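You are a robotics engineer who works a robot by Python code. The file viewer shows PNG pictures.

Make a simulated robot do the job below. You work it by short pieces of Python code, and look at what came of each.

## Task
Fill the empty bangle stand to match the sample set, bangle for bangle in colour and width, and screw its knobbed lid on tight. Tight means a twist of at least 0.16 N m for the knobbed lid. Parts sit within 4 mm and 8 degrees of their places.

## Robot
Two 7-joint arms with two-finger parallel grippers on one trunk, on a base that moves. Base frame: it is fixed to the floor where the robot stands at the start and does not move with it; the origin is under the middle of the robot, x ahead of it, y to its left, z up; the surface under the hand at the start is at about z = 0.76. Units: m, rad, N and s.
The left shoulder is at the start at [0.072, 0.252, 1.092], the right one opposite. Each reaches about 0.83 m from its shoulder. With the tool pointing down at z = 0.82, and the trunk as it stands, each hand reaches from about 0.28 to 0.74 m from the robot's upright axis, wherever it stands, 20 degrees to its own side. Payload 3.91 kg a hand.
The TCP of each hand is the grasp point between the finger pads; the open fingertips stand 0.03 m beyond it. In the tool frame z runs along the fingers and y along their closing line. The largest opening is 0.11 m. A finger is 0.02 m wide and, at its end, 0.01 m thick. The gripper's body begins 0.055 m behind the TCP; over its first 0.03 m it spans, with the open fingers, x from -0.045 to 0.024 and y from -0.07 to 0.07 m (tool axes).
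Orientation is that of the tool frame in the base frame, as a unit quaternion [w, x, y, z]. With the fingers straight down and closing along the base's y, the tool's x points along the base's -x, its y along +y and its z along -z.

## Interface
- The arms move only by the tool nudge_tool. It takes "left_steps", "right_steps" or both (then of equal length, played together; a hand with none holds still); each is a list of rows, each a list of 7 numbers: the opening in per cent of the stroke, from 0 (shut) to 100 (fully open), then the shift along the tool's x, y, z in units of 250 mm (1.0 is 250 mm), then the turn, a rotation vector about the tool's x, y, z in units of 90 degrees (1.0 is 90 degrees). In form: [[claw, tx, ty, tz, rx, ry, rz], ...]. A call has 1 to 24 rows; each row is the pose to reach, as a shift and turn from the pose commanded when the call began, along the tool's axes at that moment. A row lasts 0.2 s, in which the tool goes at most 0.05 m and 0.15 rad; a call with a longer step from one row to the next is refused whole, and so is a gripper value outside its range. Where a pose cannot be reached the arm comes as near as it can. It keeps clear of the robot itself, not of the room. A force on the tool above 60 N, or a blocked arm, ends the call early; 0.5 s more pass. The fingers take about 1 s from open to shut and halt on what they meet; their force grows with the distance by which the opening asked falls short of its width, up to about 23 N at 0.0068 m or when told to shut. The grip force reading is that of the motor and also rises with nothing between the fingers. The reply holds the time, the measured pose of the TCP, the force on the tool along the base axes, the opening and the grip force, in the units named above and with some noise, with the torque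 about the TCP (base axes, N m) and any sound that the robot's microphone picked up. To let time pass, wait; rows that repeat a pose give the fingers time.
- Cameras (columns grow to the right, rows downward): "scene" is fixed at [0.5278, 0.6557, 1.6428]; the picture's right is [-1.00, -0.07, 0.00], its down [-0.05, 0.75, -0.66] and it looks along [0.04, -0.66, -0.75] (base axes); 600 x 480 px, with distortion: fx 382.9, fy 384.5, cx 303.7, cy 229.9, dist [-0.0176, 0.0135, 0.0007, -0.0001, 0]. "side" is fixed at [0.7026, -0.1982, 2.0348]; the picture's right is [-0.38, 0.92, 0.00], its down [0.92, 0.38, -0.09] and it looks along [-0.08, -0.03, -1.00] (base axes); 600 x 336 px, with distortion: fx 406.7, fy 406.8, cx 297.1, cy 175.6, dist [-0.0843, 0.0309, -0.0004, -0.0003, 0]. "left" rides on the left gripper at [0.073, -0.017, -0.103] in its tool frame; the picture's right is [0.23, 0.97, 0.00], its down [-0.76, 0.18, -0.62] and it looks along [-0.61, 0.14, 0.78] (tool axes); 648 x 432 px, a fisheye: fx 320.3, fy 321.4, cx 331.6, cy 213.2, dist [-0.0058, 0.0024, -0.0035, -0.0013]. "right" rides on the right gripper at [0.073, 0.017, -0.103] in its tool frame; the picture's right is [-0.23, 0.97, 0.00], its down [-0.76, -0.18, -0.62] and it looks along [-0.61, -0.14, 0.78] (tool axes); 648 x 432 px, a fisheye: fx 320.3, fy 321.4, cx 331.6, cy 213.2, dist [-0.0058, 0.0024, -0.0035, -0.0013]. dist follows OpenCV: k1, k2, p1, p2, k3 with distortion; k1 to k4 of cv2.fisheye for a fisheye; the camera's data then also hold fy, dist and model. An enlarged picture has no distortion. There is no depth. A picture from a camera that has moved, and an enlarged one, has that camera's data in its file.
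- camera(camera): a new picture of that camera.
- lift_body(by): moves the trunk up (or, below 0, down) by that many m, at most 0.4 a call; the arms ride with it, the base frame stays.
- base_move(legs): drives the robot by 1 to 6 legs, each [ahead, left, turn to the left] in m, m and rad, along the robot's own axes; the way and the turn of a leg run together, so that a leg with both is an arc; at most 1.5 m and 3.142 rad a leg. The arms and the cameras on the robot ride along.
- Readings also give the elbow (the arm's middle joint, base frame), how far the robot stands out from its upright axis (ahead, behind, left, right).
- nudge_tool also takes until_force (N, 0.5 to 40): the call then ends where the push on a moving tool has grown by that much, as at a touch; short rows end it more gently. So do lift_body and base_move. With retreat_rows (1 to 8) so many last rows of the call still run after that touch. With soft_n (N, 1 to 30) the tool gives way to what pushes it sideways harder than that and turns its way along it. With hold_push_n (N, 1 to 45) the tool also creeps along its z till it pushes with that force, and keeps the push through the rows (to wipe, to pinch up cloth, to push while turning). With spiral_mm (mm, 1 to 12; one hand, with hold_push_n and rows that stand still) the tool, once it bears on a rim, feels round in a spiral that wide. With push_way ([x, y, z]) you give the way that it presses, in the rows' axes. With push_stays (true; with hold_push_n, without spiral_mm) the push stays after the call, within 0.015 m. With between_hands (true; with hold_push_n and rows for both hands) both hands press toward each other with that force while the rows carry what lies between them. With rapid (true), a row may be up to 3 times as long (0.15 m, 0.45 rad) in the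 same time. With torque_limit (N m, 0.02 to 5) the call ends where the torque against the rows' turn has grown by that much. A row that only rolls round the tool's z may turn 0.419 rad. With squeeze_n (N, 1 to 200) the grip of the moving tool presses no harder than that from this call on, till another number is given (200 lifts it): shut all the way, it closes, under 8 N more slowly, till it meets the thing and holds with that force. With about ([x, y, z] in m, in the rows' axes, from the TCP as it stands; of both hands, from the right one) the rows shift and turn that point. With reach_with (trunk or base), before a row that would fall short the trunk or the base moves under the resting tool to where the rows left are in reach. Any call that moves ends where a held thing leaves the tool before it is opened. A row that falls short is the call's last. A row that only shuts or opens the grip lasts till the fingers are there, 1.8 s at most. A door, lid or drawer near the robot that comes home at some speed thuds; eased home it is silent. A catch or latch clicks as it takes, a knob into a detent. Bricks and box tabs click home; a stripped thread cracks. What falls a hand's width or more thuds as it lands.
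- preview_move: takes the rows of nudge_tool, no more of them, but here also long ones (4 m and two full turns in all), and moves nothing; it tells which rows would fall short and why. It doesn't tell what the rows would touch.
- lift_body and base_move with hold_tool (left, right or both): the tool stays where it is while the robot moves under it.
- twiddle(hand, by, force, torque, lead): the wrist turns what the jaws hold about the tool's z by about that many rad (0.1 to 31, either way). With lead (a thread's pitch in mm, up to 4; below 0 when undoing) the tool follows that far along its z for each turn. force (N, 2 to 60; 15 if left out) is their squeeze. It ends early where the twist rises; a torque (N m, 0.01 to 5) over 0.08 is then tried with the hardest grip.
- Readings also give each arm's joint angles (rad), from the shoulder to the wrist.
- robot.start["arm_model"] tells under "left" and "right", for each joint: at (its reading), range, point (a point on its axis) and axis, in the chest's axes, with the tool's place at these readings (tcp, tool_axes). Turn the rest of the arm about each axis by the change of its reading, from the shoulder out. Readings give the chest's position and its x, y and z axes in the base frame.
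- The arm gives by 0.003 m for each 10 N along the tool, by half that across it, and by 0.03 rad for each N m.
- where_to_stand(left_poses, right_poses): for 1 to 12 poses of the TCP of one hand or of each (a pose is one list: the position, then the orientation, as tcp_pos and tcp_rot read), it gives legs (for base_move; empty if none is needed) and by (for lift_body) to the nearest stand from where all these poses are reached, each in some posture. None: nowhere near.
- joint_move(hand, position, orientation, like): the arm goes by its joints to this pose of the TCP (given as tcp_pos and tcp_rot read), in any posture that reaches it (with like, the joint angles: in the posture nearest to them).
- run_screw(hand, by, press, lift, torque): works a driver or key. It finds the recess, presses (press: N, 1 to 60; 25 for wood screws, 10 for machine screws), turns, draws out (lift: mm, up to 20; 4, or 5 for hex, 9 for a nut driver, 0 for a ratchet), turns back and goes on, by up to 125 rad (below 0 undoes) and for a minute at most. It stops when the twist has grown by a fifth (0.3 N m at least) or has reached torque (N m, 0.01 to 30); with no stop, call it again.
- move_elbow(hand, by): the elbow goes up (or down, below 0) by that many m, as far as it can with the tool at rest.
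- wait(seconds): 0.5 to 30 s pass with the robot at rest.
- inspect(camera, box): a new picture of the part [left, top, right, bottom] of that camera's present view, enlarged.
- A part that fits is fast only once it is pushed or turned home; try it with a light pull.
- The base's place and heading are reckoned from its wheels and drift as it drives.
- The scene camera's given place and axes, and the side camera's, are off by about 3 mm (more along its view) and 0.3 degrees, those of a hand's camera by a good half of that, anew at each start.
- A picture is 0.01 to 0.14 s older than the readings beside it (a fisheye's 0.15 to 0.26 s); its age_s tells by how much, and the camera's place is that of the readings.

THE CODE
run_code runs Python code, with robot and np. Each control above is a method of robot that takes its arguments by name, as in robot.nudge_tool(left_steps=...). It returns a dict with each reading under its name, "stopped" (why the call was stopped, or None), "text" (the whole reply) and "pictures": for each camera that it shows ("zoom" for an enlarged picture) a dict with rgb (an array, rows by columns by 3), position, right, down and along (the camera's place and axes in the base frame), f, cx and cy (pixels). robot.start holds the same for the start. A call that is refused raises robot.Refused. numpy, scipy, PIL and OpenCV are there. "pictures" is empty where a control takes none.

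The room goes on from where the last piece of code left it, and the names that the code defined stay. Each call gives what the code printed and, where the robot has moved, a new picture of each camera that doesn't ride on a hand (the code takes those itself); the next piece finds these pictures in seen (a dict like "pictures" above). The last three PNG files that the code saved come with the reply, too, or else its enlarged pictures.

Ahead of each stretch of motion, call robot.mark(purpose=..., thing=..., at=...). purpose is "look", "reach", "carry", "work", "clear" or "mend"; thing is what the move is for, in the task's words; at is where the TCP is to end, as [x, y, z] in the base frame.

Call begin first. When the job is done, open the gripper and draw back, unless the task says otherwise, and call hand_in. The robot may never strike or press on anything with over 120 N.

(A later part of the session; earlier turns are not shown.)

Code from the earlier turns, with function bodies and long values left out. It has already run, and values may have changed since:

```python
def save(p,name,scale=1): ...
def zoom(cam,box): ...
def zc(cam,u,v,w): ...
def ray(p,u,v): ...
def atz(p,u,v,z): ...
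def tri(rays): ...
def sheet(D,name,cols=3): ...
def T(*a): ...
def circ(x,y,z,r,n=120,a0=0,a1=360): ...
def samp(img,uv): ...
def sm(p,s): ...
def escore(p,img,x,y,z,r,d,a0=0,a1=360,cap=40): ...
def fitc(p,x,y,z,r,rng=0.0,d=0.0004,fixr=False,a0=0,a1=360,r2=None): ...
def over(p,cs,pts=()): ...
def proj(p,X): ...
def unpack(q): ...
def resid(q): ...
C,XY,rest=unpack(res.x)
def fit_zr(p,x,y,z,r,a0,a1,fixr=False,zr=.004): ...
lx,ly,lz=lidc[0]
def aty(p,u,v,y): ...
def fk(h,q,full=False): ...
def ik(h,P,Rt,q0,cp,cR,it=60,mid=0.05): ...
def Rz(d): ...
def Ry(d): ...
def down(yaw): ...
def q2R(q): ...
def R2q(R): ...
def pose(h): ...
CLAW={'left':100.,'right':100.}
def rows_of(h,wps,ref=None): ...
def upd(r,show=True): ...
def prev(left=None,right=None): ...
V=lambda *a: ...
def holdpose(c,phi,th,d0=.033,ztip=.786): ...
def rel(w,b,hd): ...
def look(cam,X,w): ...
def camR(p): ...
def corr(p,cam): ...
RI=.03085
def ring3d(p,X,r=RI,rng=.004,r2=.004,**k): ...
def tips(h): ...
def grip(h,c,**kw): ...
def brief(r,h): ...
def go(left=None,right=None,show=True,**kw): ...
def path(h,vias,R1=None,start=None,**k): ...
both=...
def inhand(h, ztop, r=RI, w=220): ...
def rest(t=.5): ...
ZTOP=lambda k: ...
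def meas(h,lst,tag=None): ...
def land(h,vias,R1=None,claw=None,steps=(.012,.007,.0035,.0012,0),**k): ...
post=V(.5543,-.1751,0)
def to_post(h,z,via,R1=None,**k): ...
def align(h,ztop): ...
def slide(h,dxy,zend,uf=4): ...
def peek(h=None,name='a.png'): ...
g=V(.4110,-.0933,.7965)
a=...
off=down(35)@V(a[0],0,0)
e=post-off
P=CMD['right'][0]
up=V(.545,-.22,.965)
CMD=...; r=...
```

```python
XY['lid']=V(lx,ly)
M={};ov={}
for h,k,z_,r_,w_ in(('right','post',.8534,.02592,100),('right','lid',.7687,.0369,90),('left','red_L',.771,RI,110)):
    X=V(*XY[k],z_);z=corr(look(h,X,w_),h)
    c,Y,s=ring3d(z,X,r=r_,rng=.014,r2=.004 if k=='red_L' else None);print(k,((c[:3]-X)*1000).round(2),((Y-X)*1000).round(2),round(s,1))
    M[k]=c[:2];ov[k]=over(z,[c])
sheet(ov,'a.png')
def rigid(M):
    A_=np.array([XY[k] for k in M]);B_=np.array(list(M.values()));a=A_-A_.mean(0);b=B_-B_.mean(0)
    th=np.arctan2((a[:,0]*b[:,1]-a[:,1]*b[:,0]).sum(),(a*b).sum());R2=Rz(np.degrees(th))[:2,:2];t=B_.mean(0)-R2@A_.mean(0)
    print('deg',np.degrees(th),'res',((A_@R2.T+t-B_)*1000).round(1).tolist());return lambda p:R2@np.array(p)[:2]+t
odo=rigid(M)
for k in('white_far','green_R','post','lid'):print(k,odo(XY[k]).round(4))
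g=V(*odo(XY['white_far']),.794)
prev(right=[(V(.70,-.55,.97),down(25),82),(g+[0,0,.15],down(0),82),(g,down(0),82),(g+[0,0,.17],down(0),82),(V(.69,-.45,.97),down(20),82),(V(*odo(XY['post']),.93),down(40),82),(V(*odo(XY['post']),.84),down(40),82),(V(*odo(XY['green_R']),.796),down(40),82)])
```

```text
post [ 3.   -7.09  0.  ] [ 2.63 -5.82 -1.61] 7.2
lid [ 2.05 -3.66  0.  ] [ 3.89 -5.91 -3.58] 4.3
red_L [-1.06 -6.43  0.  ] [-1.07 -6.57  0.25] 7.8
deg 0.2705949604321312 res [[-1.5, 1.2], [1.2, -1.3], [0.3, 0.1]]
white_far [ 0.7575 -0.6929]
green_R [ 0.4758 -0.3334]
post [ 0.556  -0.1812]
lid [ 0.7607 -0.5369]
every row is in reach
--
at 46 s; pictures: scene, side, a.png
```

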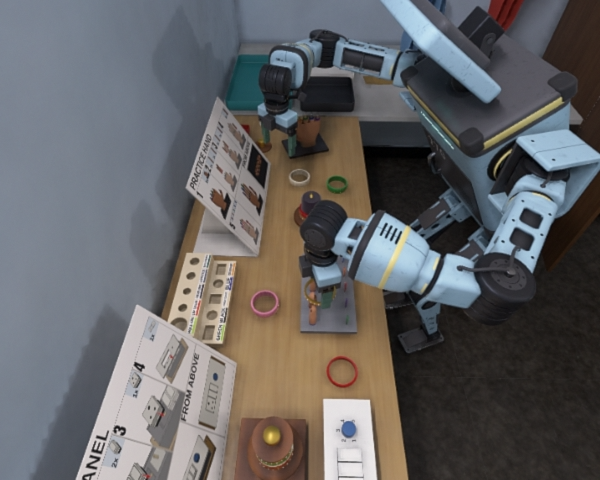

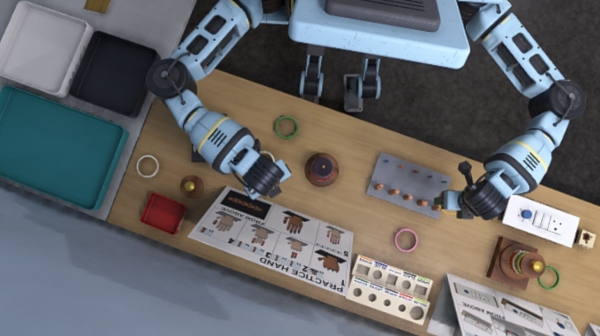

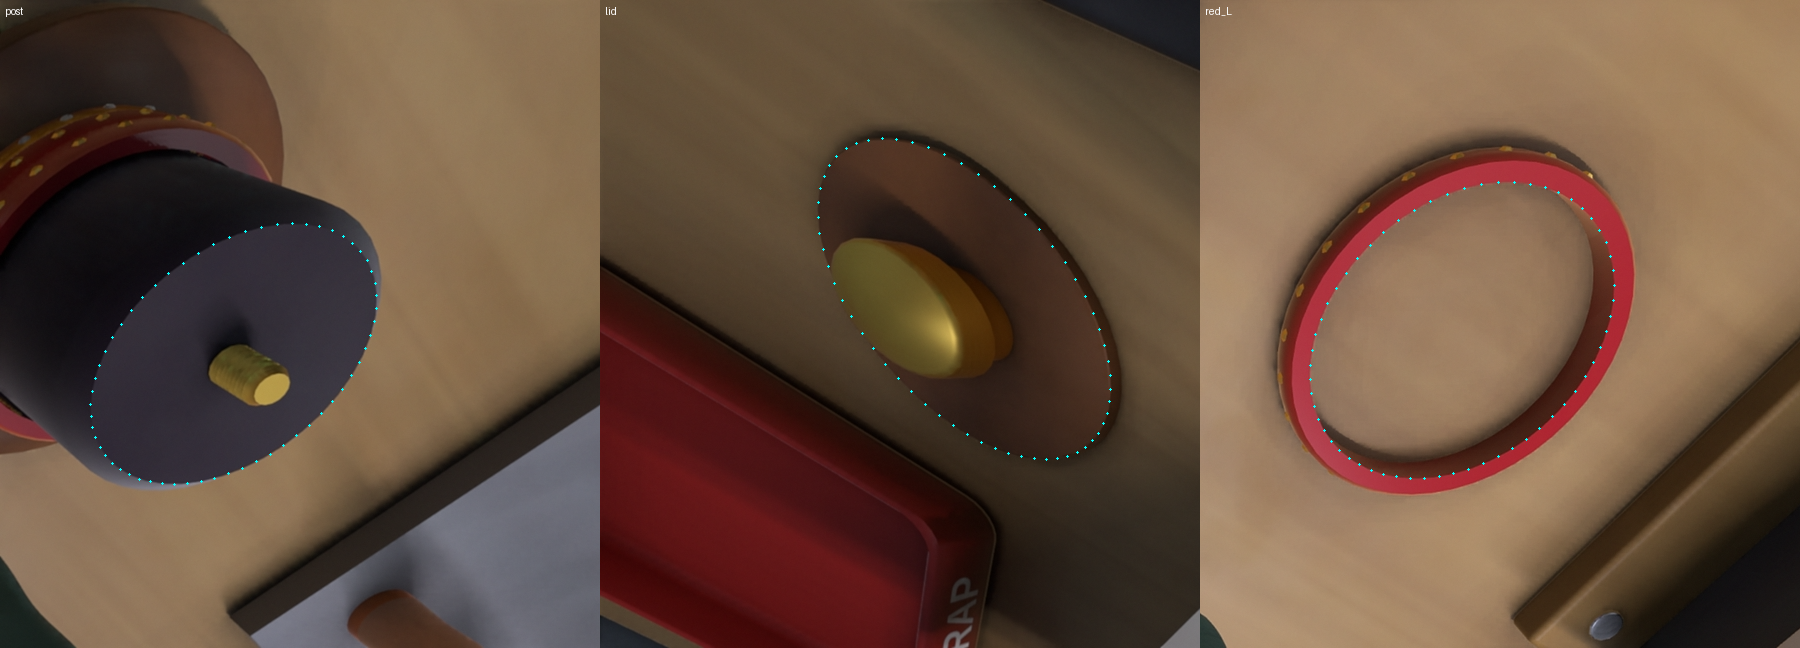

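```python
w=land('right',[V(.72,-.54,.975),g+[0,0,.165],g+[0,0,.025]],down(25),steps=(.006,.002,0));print(len(w),[p.round(3).tolist() for p,_,_ in w[::2]])
r=go(right=w)
r=rest();brief(r,'right')
def find(h,X,r_=RI,w_=190,r2=.004,rng=.006):
    z=corr(look(h,X,w_),h);c,Y,s=ring3d(z,X,r=r_,rng=rng,r2=r2);print('at z',(c*1000).round(2),'free',(Y*1000).round(2),round(s,1));return c,Y,over(z,[c])
c,Y,o1=find('right',V(g[0],g[1],.771))
c2,Y2,o2=find('right',V(*odo(XY['lid']),.7682),.037,150,None)
sheet({'a':o1,'b':o2,'c':robot.camera(camera='right')['pictures']['right']},'a.png')
```

```text
18 [[0.663, -0.307, 0.965], [0.676, -0.357, 0.967], [0.694, -0.433, 0.969], [0.712, -0.508, 0.971], [0.731, -0.584, 0.969], [0.748, -0.655, 0.951], [0.756, -0.688, 0.883], [0.757, -0.693, 0.831], [0.757, -0.693, 0.821]]
49.5 None right [0.7567, -0.6939, 0.8183] [0.002, -0.215, 0.977, -0.001] F [-0.7, 0.1, 0.6] T [-0.01, 0.02, 0.01] gap 0.0905 0.1 ["right joints allow a turn about the tool's z of: [3.142, -2.793]"]
   err mm [-0.8 -1.  -0.7] deg [-0.06 -0.25 -0.18]
50.0 None right [0.7567, -0.694, 0.8181] [0.002, -0.215, 0.977, -0.001] F [-0.5, 0.2, 0.5] T [-0.02, 0.02, 0.0] gap 0.0905 0.0 []
at z [ 757.03 -695.2   771.     30.63] free [ 757.54 -695.1   769.91] 9.4
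at z [ 761.06 -540.87  768.2    36.19] free [ 762.72 -537.13  764.81] 3.8
at 50 s; pictures: scene, side, a.png
```

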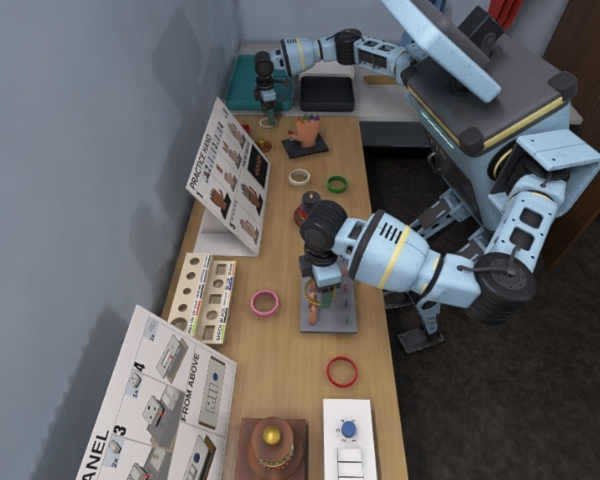

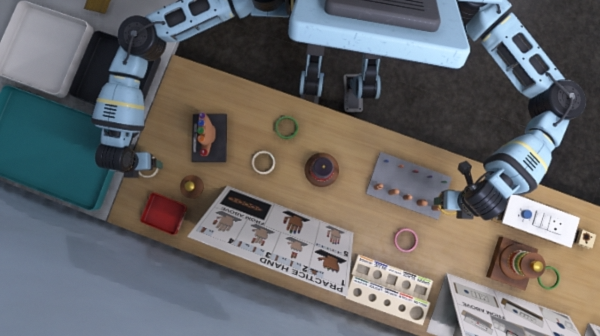

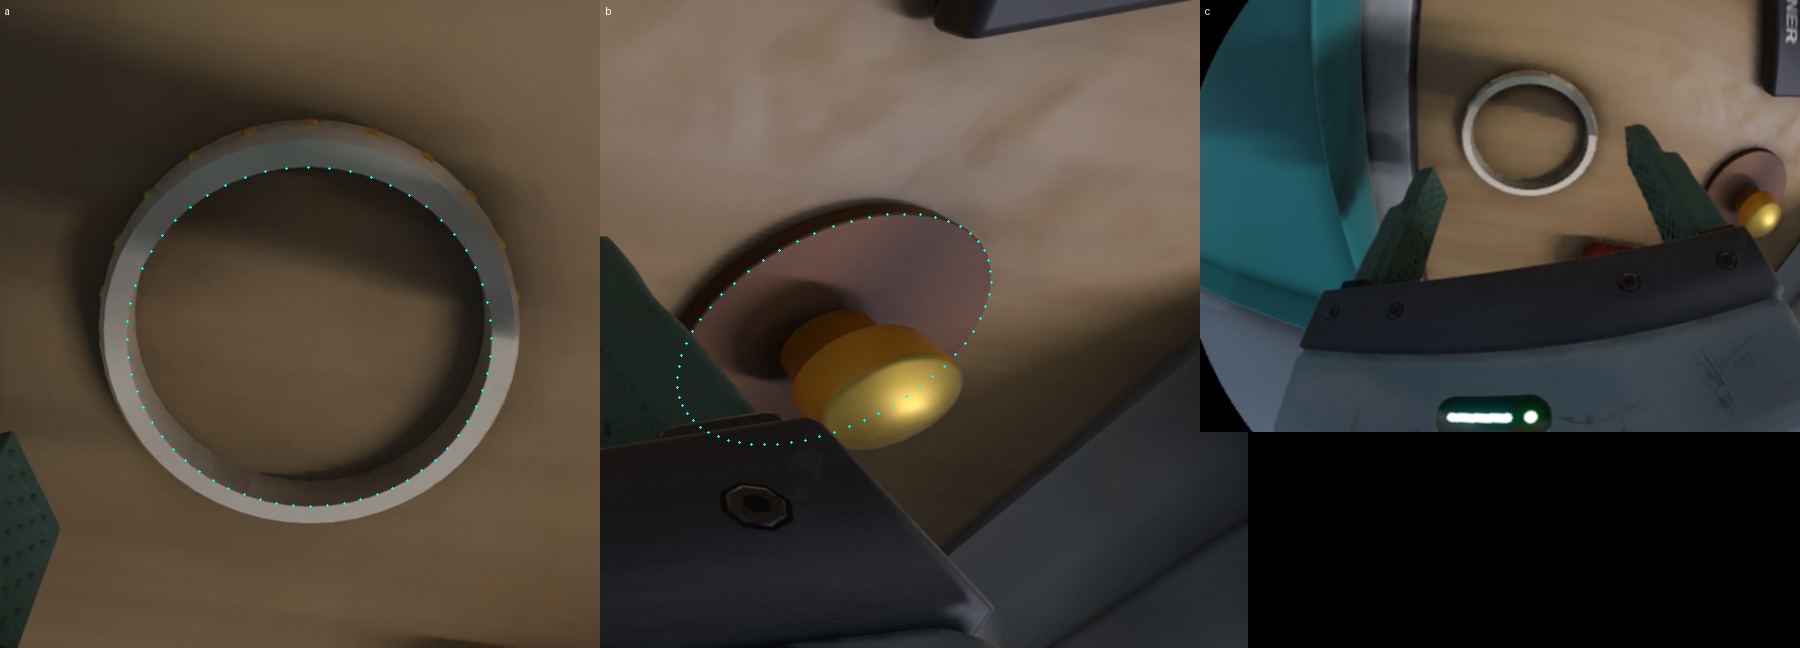

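```python
g=V(.7575,-.6941,.7940)
r=go(right=land('right',[g],steps=(.017,.010,.005,.002,0)))
if r['stopped'] is None and abs(pose('right')[0][2]-.7935)<.0012:
    r=grip('right',0,squeeze_n=10)
    a,b_,im=inhand('right',.023);save(im,'c.png')
```

```text
51.3 None right [0.7567, -0.6939, 0.7921] [0.002, -0.215, 0.977, -0.001] F [-0.7, -0.4, 0.4] T [0.04, -0.02, 0.0] gap 0.0905 0.0 ["right joints allow a turn about the tool's z of: [3.142, -2.618]"]
   err mm [-0.8  0.2 -1.9] deg [-0.06 -0.25 -0.18]
at 51 s; pictures: scene, side
```

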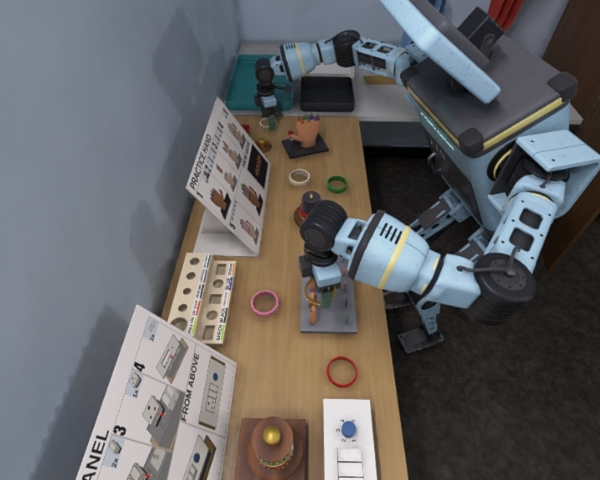

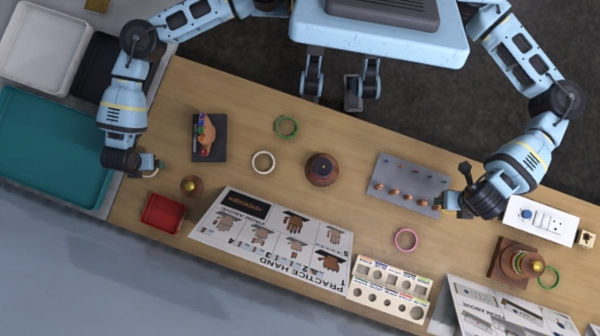

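```python
r=grip('right',0,squeeze_n=10)
zpick=r['right_tcp_pos'][2]
a,b_,im=inhand('right',.022);save(im,'c.png')
post=V(.5567,-.1813,0)
if abs(r['right_finger_gap']-.071)<.002 and np.abs(b_).max()<2:
    robot.mark(purpose='carry',thing='narrow white bangle',at=[post[0],post[1],.841])
    e=post-down(40)@V(a[0],0,0)
    w=land('right',[V(g[0],g[1],.965),V(.715,-.50,.975),e+[0,0,.955],e+[0,0,.896]],down(40),steps=(.006,.002,0),vmax=.045,rot=(.15,.85));print(len(w),[p.round(3).tolist() for p,_,_ in w[::2]])
    r=go(right=w)
    c,Y,rc=align('right',.022)
```

```text
53.0 None right [0.7581, -0.6947, 0.7919] [0.002, -0.215, 0.977, -0.001] F [-0.3, 0.7, 0.0] T [0.01, -0.02, 0.01] gap 0.0698 9.3 ["right joints allow a turn about the tool's z of: [3.142, -2.618]"]
right ring top centre in tool mm [ 2.22  0.85 20.86] tilt deg [-0.26  0.17]
21 [[0.757, -0.694, 0.801], [0.757, -0.69, 0.86], [0.75, -0.658, 0.94], [0.733, -0.581, 0.971], [0.706, -0.498, 0.971], [0.672, -0.416, 0.969], [0.635, -0.337, 0.965], [0.597, -0.258, 0.955], [0.564, -0.191, 0.927], [0.558, -0.18, 0.902], [0.558, -0.18, 0.896]]
57.6 None right [0.5584, -0.1802, 0.8932] [0.001, -0.342, 0.94, 0.001] F [0.2, 1.1, -0.8] T [-0.01, 0.02, -0.01] gap 0.0698 8.8 ["right joints allow a turn about the tool's z of: [1.92, -3.84]"]
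   err mm [-0.  -0.3 -2.8] deg [ 0.15 -0.07 -0.01]
58.1 None right [0.5584, -0.1801, 0.893] [0.001, -0.342, 0.94, 0.001] F [-1.0, 0.9, -0.5] T [0.0, 0.01, -0.03] gap 0.0698 9.2 []
right ring top centre in tool mm [ 2.19 -0.43 21.92] tilt deg [-0.13  0.08]
post at z [ 555.51 -182.26  853.4    25.71] free [ 556.04 -182.    852.23] ring [ 557.03 -181.78  871.08] post-ring [-1.51 -0.48] [-0.98 -0.22]
at 58 s; pictures: scene, side, c.png, a.png
```

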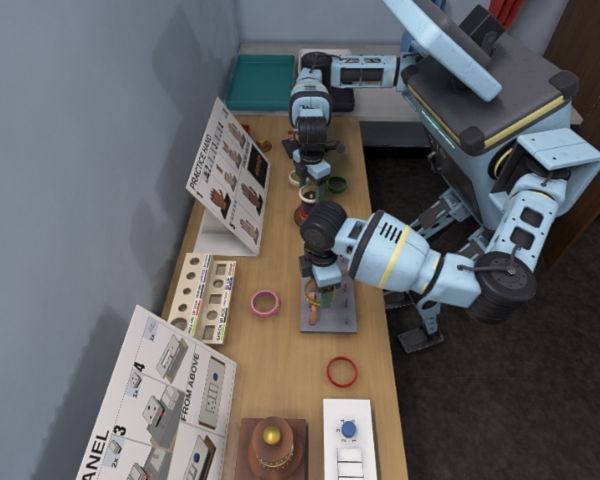

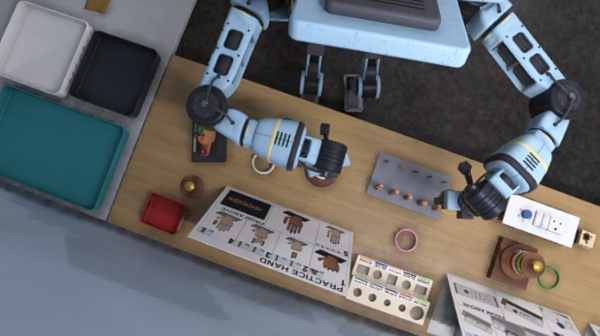

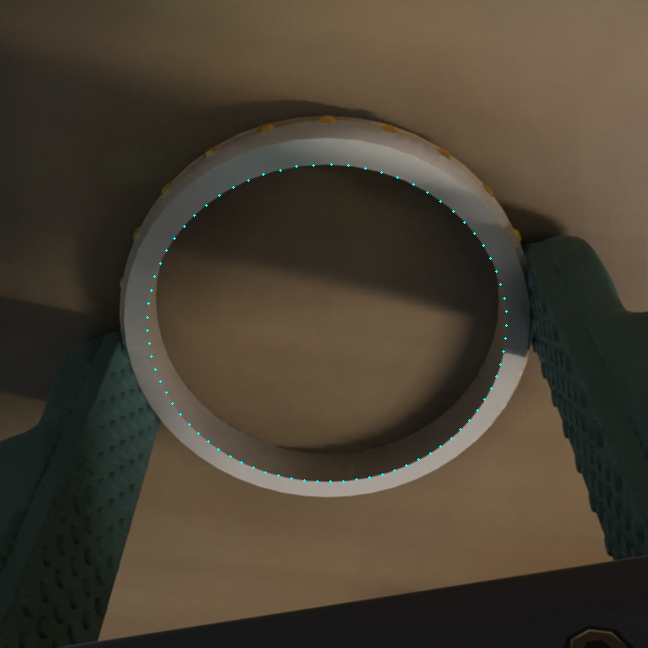

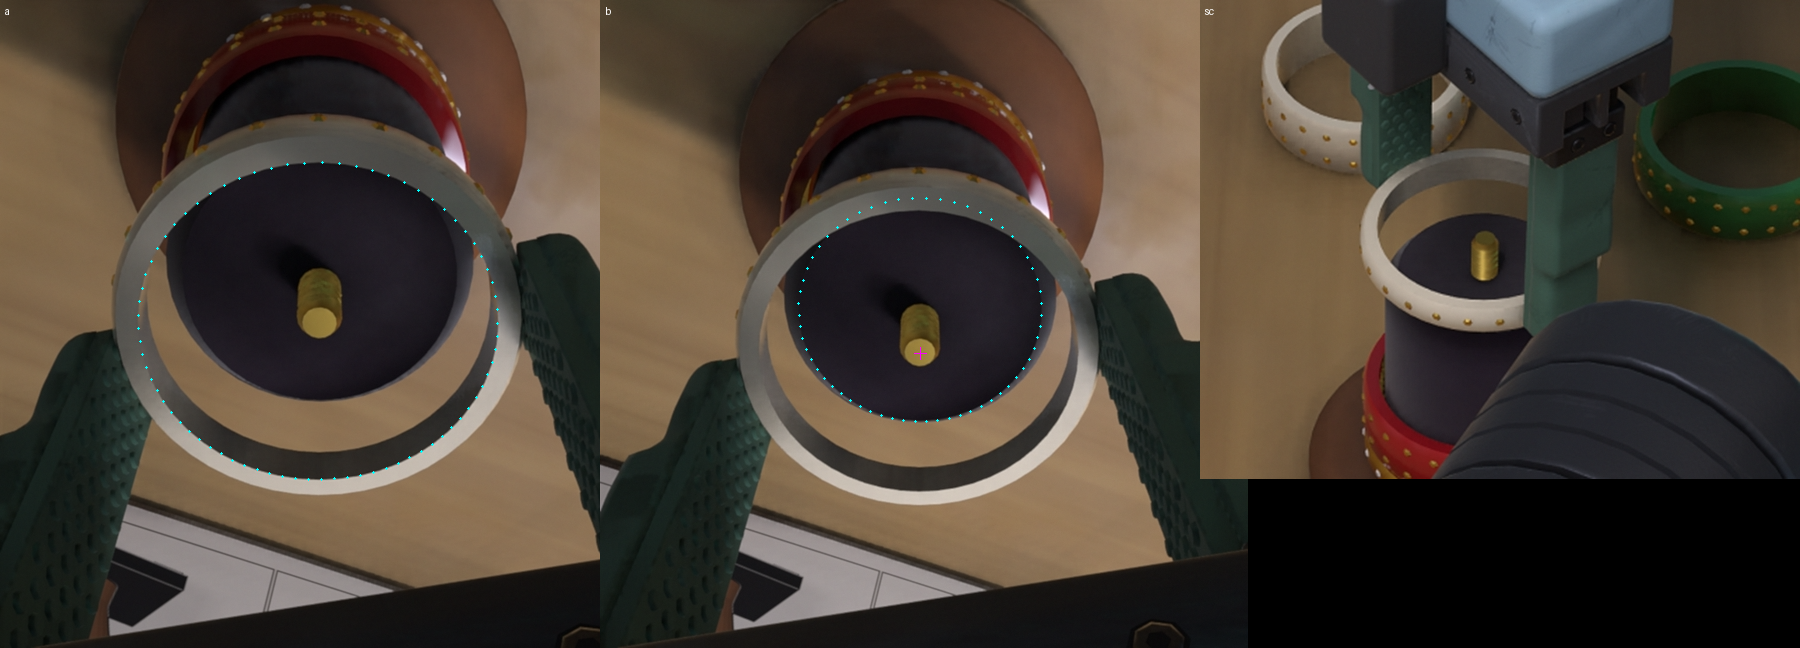

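```python
r=slide('right',(-.0011,-.0004),.8417)
peek('right')
```

```text
61.0 None right [0.5567, -0.1801, 0.8411] [0.001, -0.342, 0.94, 0.001] F [-0.5, -0.3, 0.5] T [-0.02, -0.02, 0.04] gap 0.0698 9.1 ["right joints allow a turn about the tool's z of: [2.094, -3.84]"]
   err mm [-0.6  0.2 -0.6] deg [ 0.15 -0.07 -0.01]
at 61 s; pictures: scene, side, a.png
```

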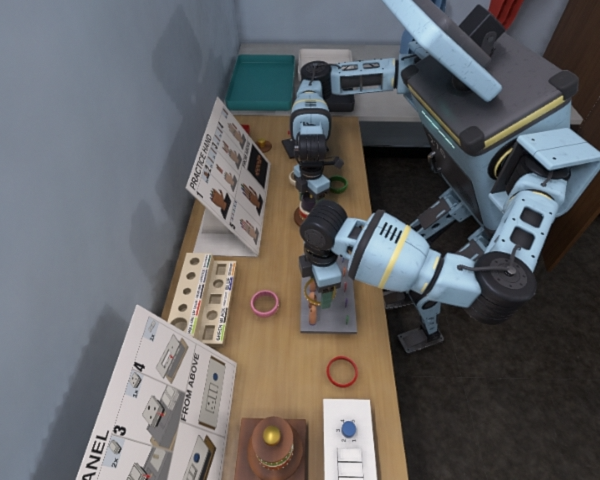

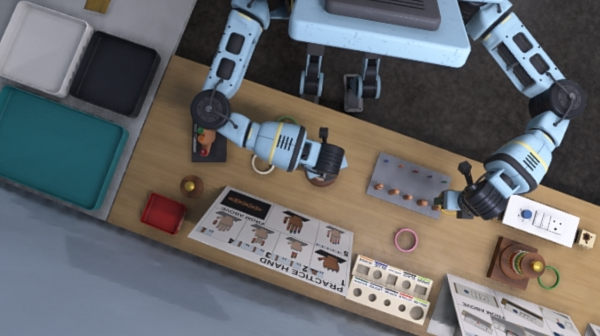

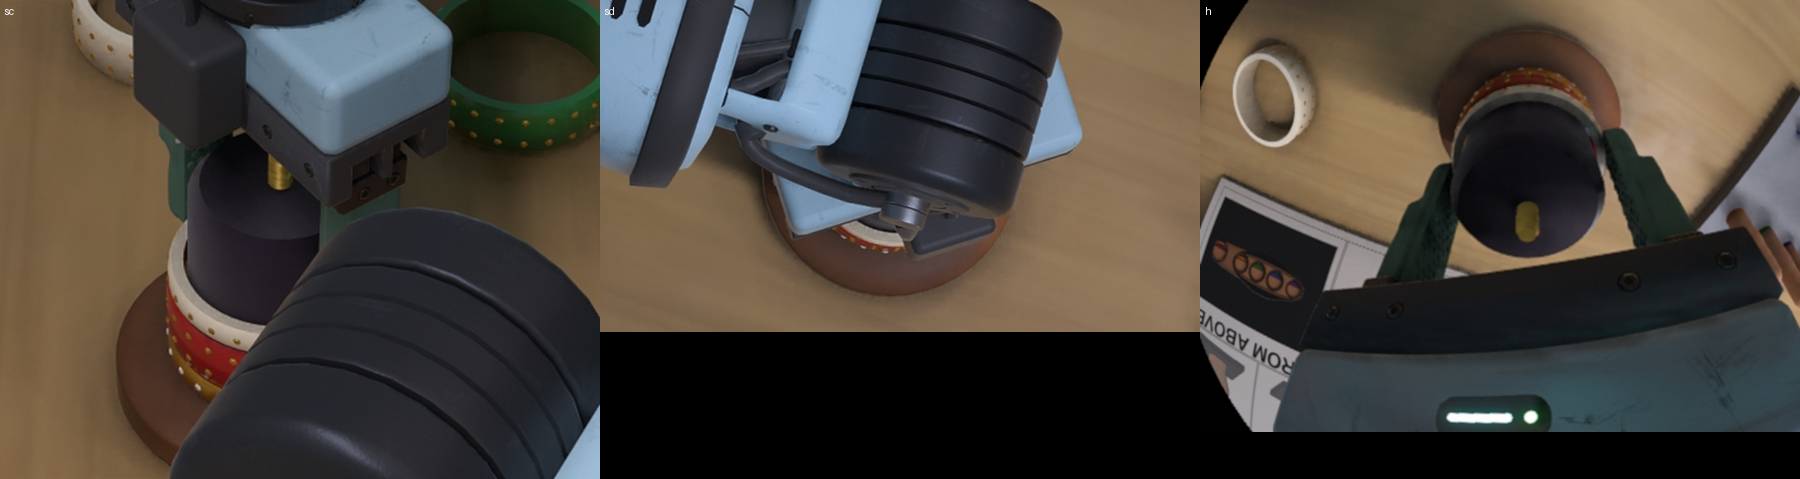

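```python
robot.mark(purpose='clear',thing='narrow white bangle',at=CMD['right'][0].tolist())
r=grip('right',82)
g=V(.4753,-.3338,.7968)
robot.mark(purpose='reach',thing='wide green bangle',at=g.tolist())
P=CMD['right'][0]
w=land('right',[V(P[0],P[1],.875),V(P[0],P[1],.925),V(g[0],g[1],.915),V(g[0],g[1],.84),g],down(40),vmax=.036);print(len(w))
r=go(right=w)
if r['stopped'] is None and np.abs(pose('right')[0]-g).max()<.0025:
    r=grip('right',0,squeeze_n=10)
    a,b_,im=inhand('right',.015,w=240);save(im,'c.png')
peek()
```

```text
61.6 None right [0.5572, -0.1797, 0.8414] [0.001, -0.342, 0.94, 0.001] F [0.5, 0.4, 0.3] T [-0.01, 0.01, 0.02] gap 0.09 0.1 ["right joints allow a turn about the tool's z of: [2.094, -3.84]"]
17
65.2 None right [0.4745, -0.335, 0.7944] [0.001, -0.342, 0.94, 0.001] F [0.1, 0.2, -0.9] T [0.0, 0.0, 0.01] gap 0.09 0.1 ["right joints allow a turn about the tool's z of: [1.92, -4.189]"]
   err mm [-0.8 -1.2 -2.4] deg [ 0.15 -0.07 -0.01]
66.6 None right [0.4746, -0.335, 0.7944] [0.001, -0.342, 0.94, 0.001] F [0.4, -0.3, 0.8] T [-0.02, -0.02, 0.01] gap 0.0711 8.7 ["right joints allow a turn about the tool's z of: [1.92, -4.189]"]
right ring top centre in tool mm [-0.12  1.   12.58] tilt deg [-0.    0.14]
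at 67 s; pictures: scene, side, c.png, a.png
```

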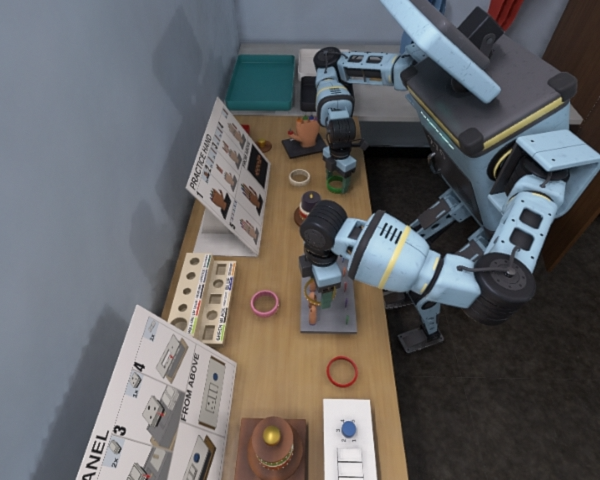

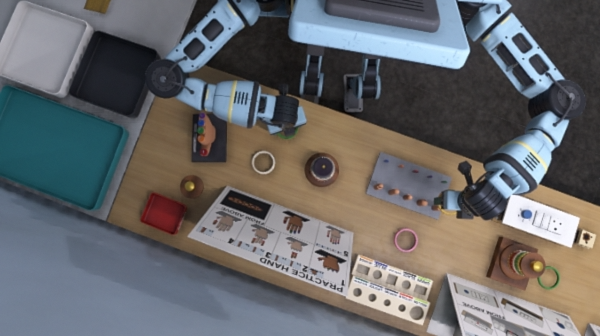

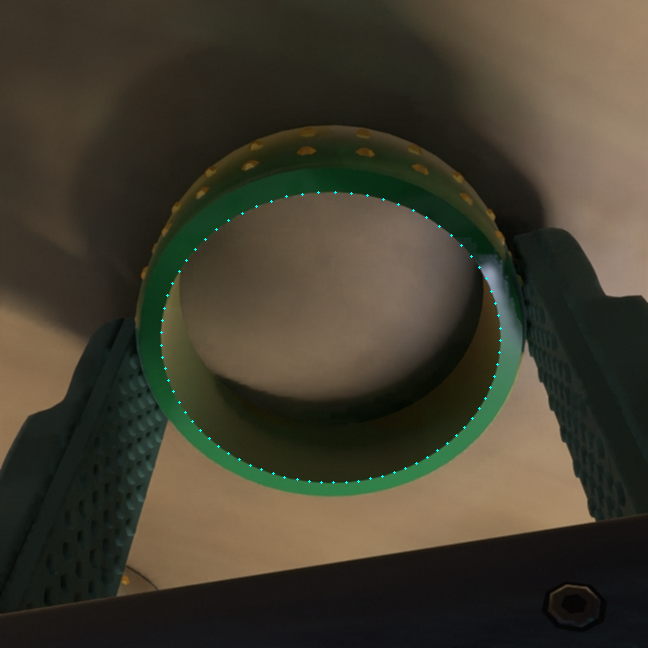

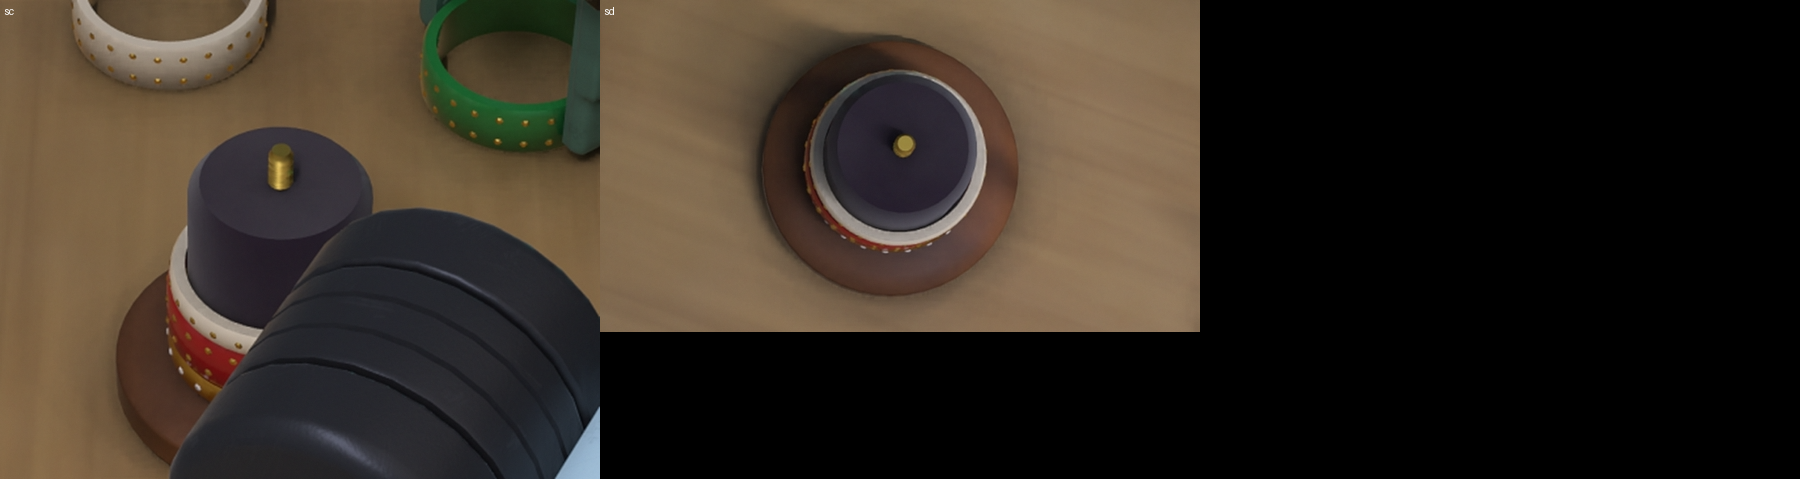

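```python
post=V(.5560,-.1817,0)
robot.mark(purpose='carry',thing='wide green bangle',at=[post[0],post[1],.851])
e=post-down(40)@V(a[0],0,0)
r=go(right=land('right',[V(g[0],g[1],.936),e+[0,0,.936],e+[0,0,.897]],steps=(.006,.002,0),vmax=.034))
c,Y,rc=align('right',.0125)
d=(.3*c[:2]+.7*Y[:2])-rc[:2]
if r['stopped'] is None and np.abs(d).max()<.003 and np.abs(c[:2]-Y[:2]).max()<.001:
    r=slide('right',d,.8521)
    peek('right','b.png')
```

```text
69.8 None right [0.5566, -0.1829, 0.8971] [0.001, -0.342, 0.94, 0.001] F [-0.1, 0.2, -1.0] T [0.02, -0.01, 0.0] gap 0.071 8.6 ["right joints allow a turn about the tool's z of: [1.92, -3.84]"]
   err mm [ 0.7 -1.1  0.1] deg [ 0.15 -0.07 -0.01]
70.3 None right [0.5566, -0.1829, 0.8972] [0.001, -0.342, 0.94, 0.001] F [-0.4, -0.5, -0.1] T [0.0, 0.01, -0.02] gap 0.071 8.7 []
right ring top centre in tool mm [-0.13 -2.08 14.79] tilt deg [-0.01  0.43]
post at z [ 556.77 -182.96  853.4    25.77] free [ 557.16 -182.75  852.53] ring [ 558.06 -184.37  882.4 ] post-ring [-1.28  1.41] [-0.89  1.62]
72.9 None right [0.5548, -0.1826, 0.8514] [0.001, -0.342, 0.94, 0.001] F [-0.2, 1.0, -0.5] T [-0.02, 0.0, 0.01] gap 0.071 8.5 ["right joints allow a turn about the tool's z of: [1.92, -3.84]"]
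   err mm [-0.1 -2.4 -0.7] deg [ 0.15 -0.07 -0.01]
at 73 s; pictures: scene, side, a.png, b.png
```

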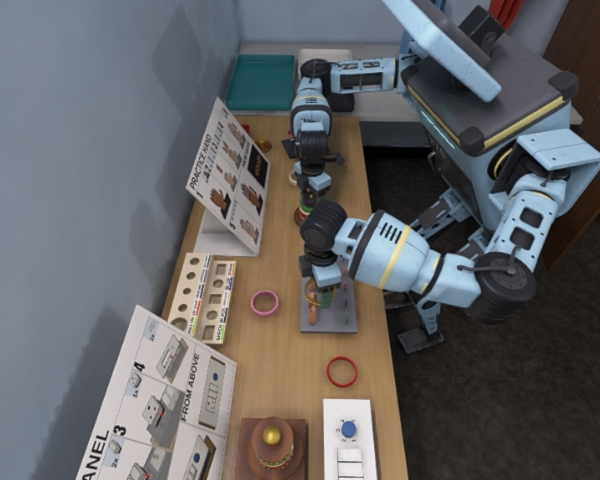

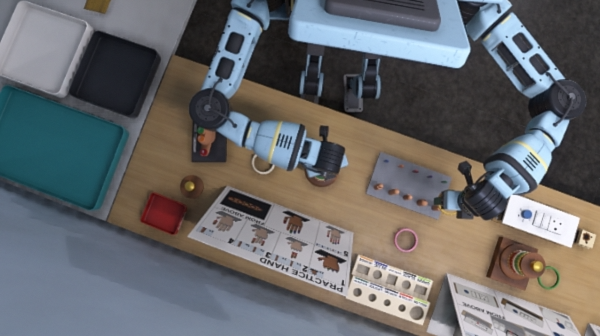

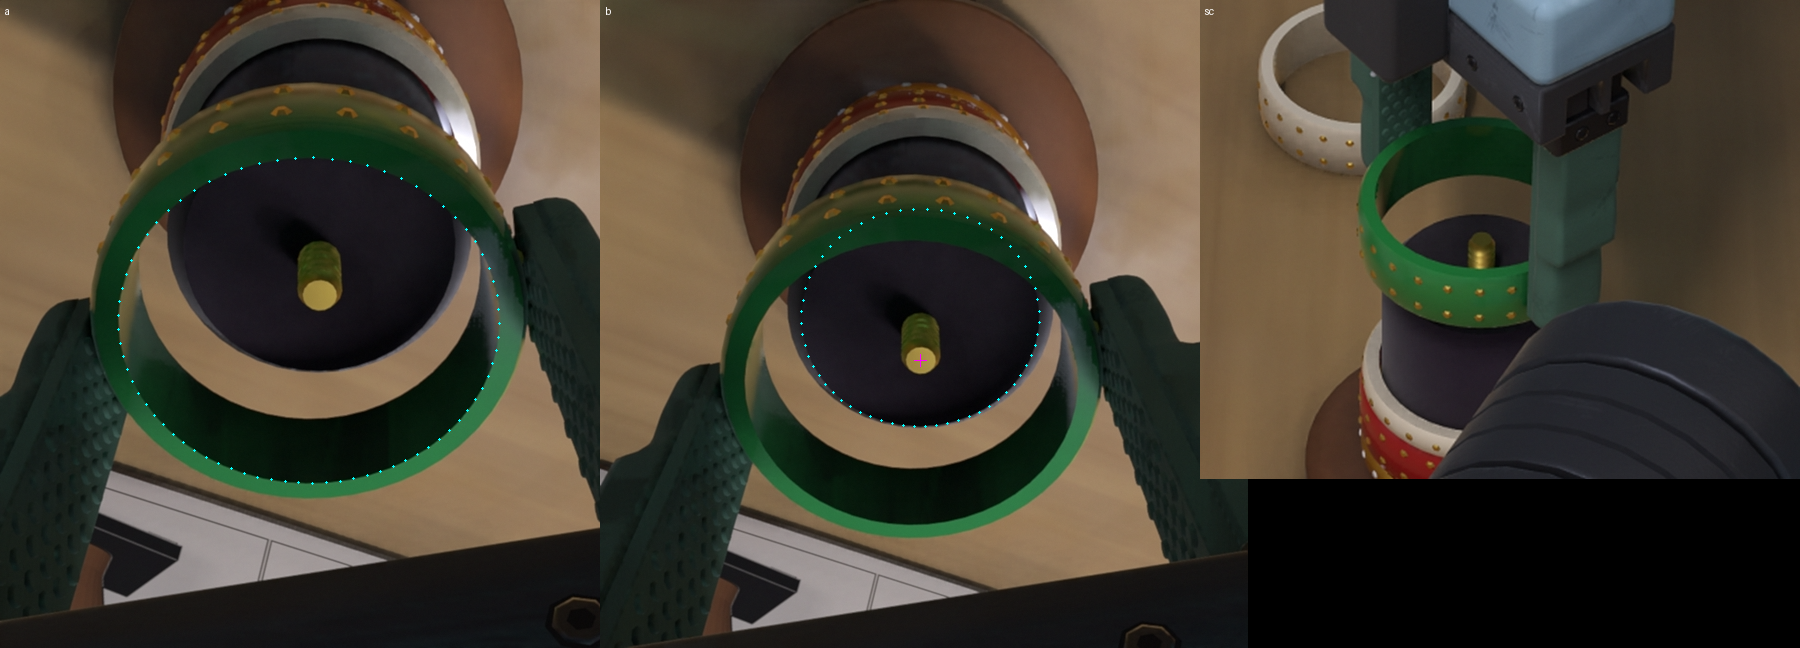

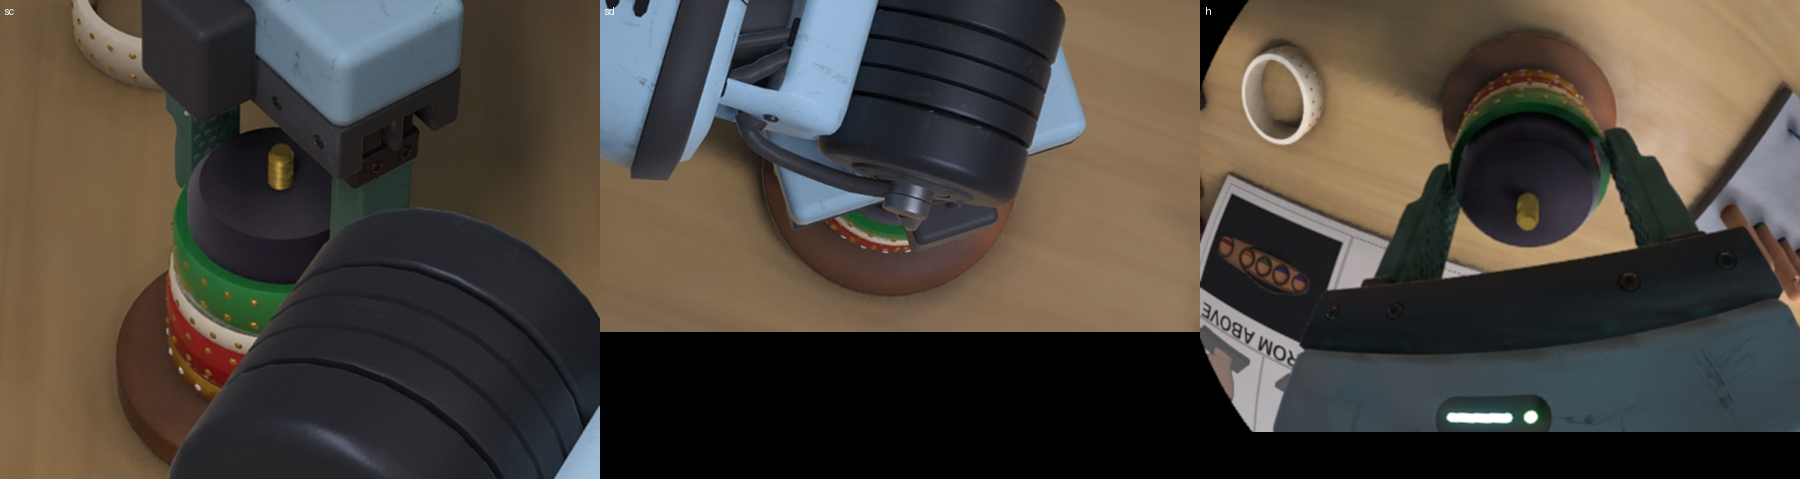

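```python
robot.mark(purpose='clear',thing='wide green bangle',at=CMD['right'][0].tolist())
r=grip('right',82)
gl=V(.7612,-.5385,.805)
robot.mark(purpose='carry',thing='narrow gold bangle (left one); right hand on to the knobbed lid',at=[post[0],post[1],.871])
P=CMD['right'][0]
wr=land('right',[V(P[0],P[1],.88),V(P[0],P[1],.945),V(.66,-.40,.965),V(gl[0],gl[1],.955),gl+[0,0,.04]],down(40),claw=46,cl=(.25,.8),steps=(.006,.002,0),vmax=.04)
wl=land('left',[post+[0,0,.945],post+[0,0,.895]],down(0),steps=(.006,.002,0),vmax=.034)
wl=land('left',[post+[-.01,.1,.94],post+[0,0,.94],post+[0,0,.895]],down(0),steps=(.006,.002,0),vmax=.034)
wl=[(CMD['left'][0],CMD['left'][1],CLAW['left'])]*(len(wr)-len(wl))+wl
print(len(wr),len(wl),min(np.linalg.norm(a_[0]-b2[0]) for a_,b2 in zip(wl,wr)));print([p.round(3).tolist() for p,_,_ in wr[::2]]);print([p.round(3).tolist() for p,_,_ in wl[-7:]])
r=go(left=wl,right=wr)
c,Y,rc=align('left',.023)
cl_,Yl,o2=find('right',V(gl[0],gl[1],.7682),.037,190,None);save(o2,'b.png')
```

```text
73.6 None right [0.5548, -0.1826, 0.8513] [0.001, -0.342, 0.94, 0.001] F [0.1, -0.7, 0.1] T [-0.01, 0.01, -0.02] gap 0.0904 0.0 ["right joints allow a turn about the tool's z of: [1.92, -3.84]"]
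20 20 0.36443792004760084
[[0.555, -0.18, 0.858], [0.555, -0.18, 0.908], [0.579, -0.231, 0.946], [0.611, -0.298, 0.956], [0.645, -0.365, 0.96], [0.683, -0.429, 0.962], [0.726, -0.49, 0.956], [0.756, -0.532, 0.906], [0.761, -0.538, 0.857], [0.761, -0.538, 0.847]]
[[0.55, -0.124, 0.94], [0.553, -0.156, 0.937], [0.556, -0.177, 0.922], [0.556, -0.181, 0.906], [0.556, -0.182, 0.901], [0.556, -0.182, 0.897], [0.556, -0.182, 0.895]]
77.9 None left [0.5581, -0.1815, 0.8961] [0.001, 0.0, 1.0, -0.001] F [0.6, 0.7, 0.1] T [0.0, -0.04, 0.03] gap 0.071 8.7 ["left joints allow a turn about the tool's z of: [0.873, -5.061]", "right joints allow a turn about the tool's z of: [2.967, -2.793]"]
   err mm [2.1 0.2 1.1] deg [-0.11 -0.11 -0.  ]
77.9 None right [0.7612, -0.5388, 0.8451] [0.0, -0.342, 0.94, 0.002] F [-0.4, -0.3, 0.3] T [-0.01, -0.03, -0.01] gap 0.0506 0.1 ["left joints allow a turn about the tool's z of: [0.873, -5.061]", "right joints allow a turn about the tool's z of: [2.967, -2.793]"]
   err mm [ 0.  -0.3  0.1] deg [ 0.22  0.08 -0.01]
78.4 None left [0.558, -0.1814, 0.8962] [0.001, 0.0, 1.0, 0.0] F [0.3, -0.2, -0.6] T [0.01, -0.03, 0.01] gap 0.071 8.7 []
left ring top centre in tool mm [-0.05 -0.3  22.14] tilt deg [ 0.16 -0.02]
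post at z [ 556.37 -182.96  853.4    25.97] free [ 556.23 -182.99  853.7 ] ring [ 558.09 -181.7   874.06] post-ring [-1.72 -1.26] [-1.86 -1.29]
at z [ 759.51 -539.63  768.2    36.86] free [ 759.75 -539.51  767.54] 3.5
at 78 s; pictures: scene, side, a.png, b.png
```

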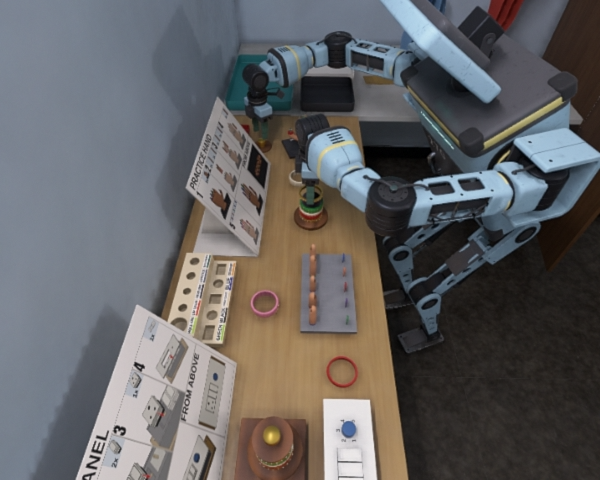

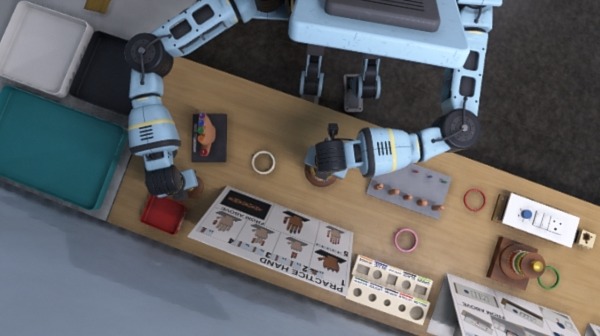

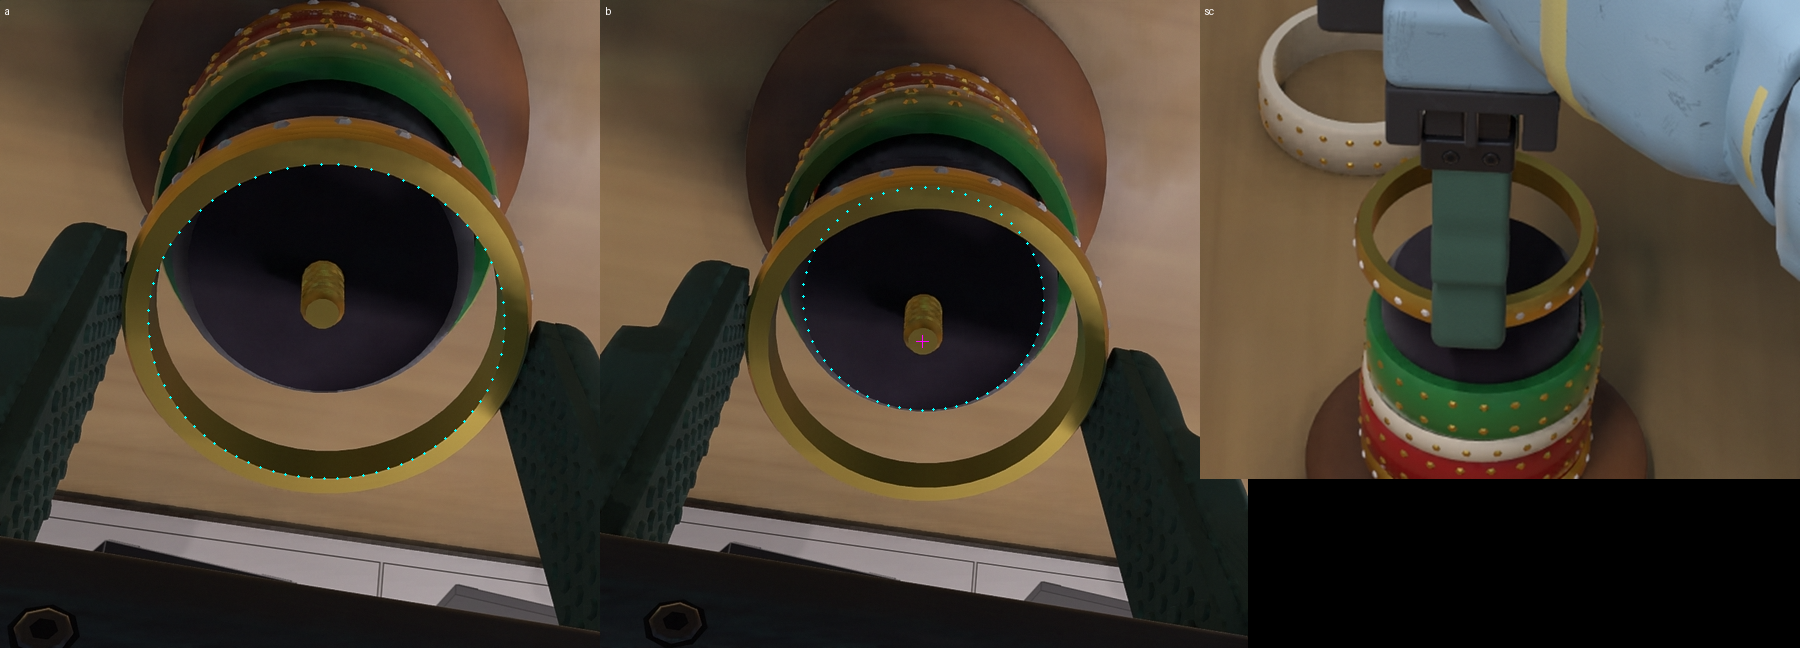

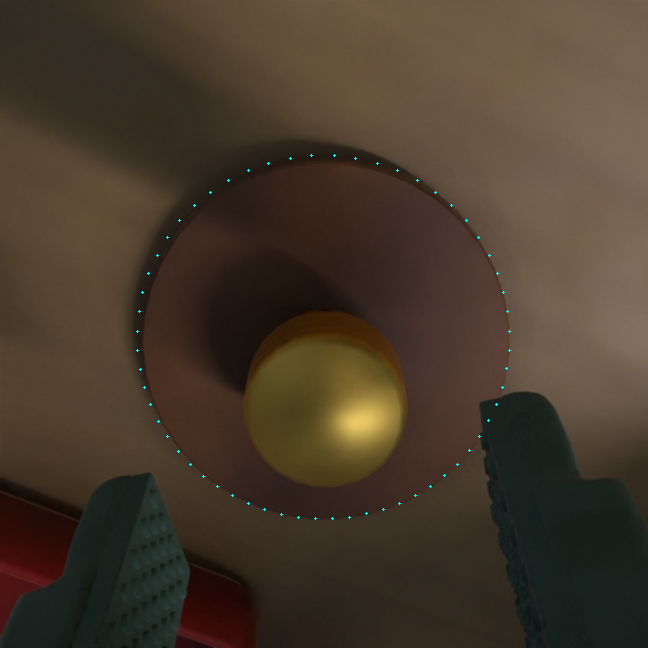

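```python
r=slide('left',(-.0016,-.0012),.8700)
peek('left','a.png')
def gain(p,k=2.2):
    q=dict(p);q['rgb']=np.clip(p['rgb'].astype(float)*k,0,255).astype('uint8');return q
z=gain(corr(look('right',V(gl[0],gl[1],.775),170),'right'))
c1,s=fitc(z,.7598,-.5388,.7682,.0361,d=.0003);print(c1*1000,s)
c2,s=fitc(z,c1[0],c1[1],.7925,.015,d=.0003,a0=-50,a1=130);print(c2*1000,s)
save(over(z,[c1,c2,(c1[0],c1[1],.781,.015)]),'b.png',1.5)
```

```text
80.2 None left [0.5571, -0.1825, 0.8708] [0.001, 0.0, 1.0, 0.0] F [0.4, 0.6, -0.4] T [0.02, 0.0, -0.02] gap 0.071 8.4 ["left joints allow a turn about the tool's z of: [0.873, -5.061]"]
   err mm [2.7 0.4 0.8] deg [-0.   -0.11 -0.  ]
[ 759.92924696 -538.93565058  768.2          36.37568508] 6.325906205425754
[ 760.5578235  -538.95348947  792.5          13.79358792] 7.699918286295895
at 80 s; pictures: scene, side, a.png, b.png
```

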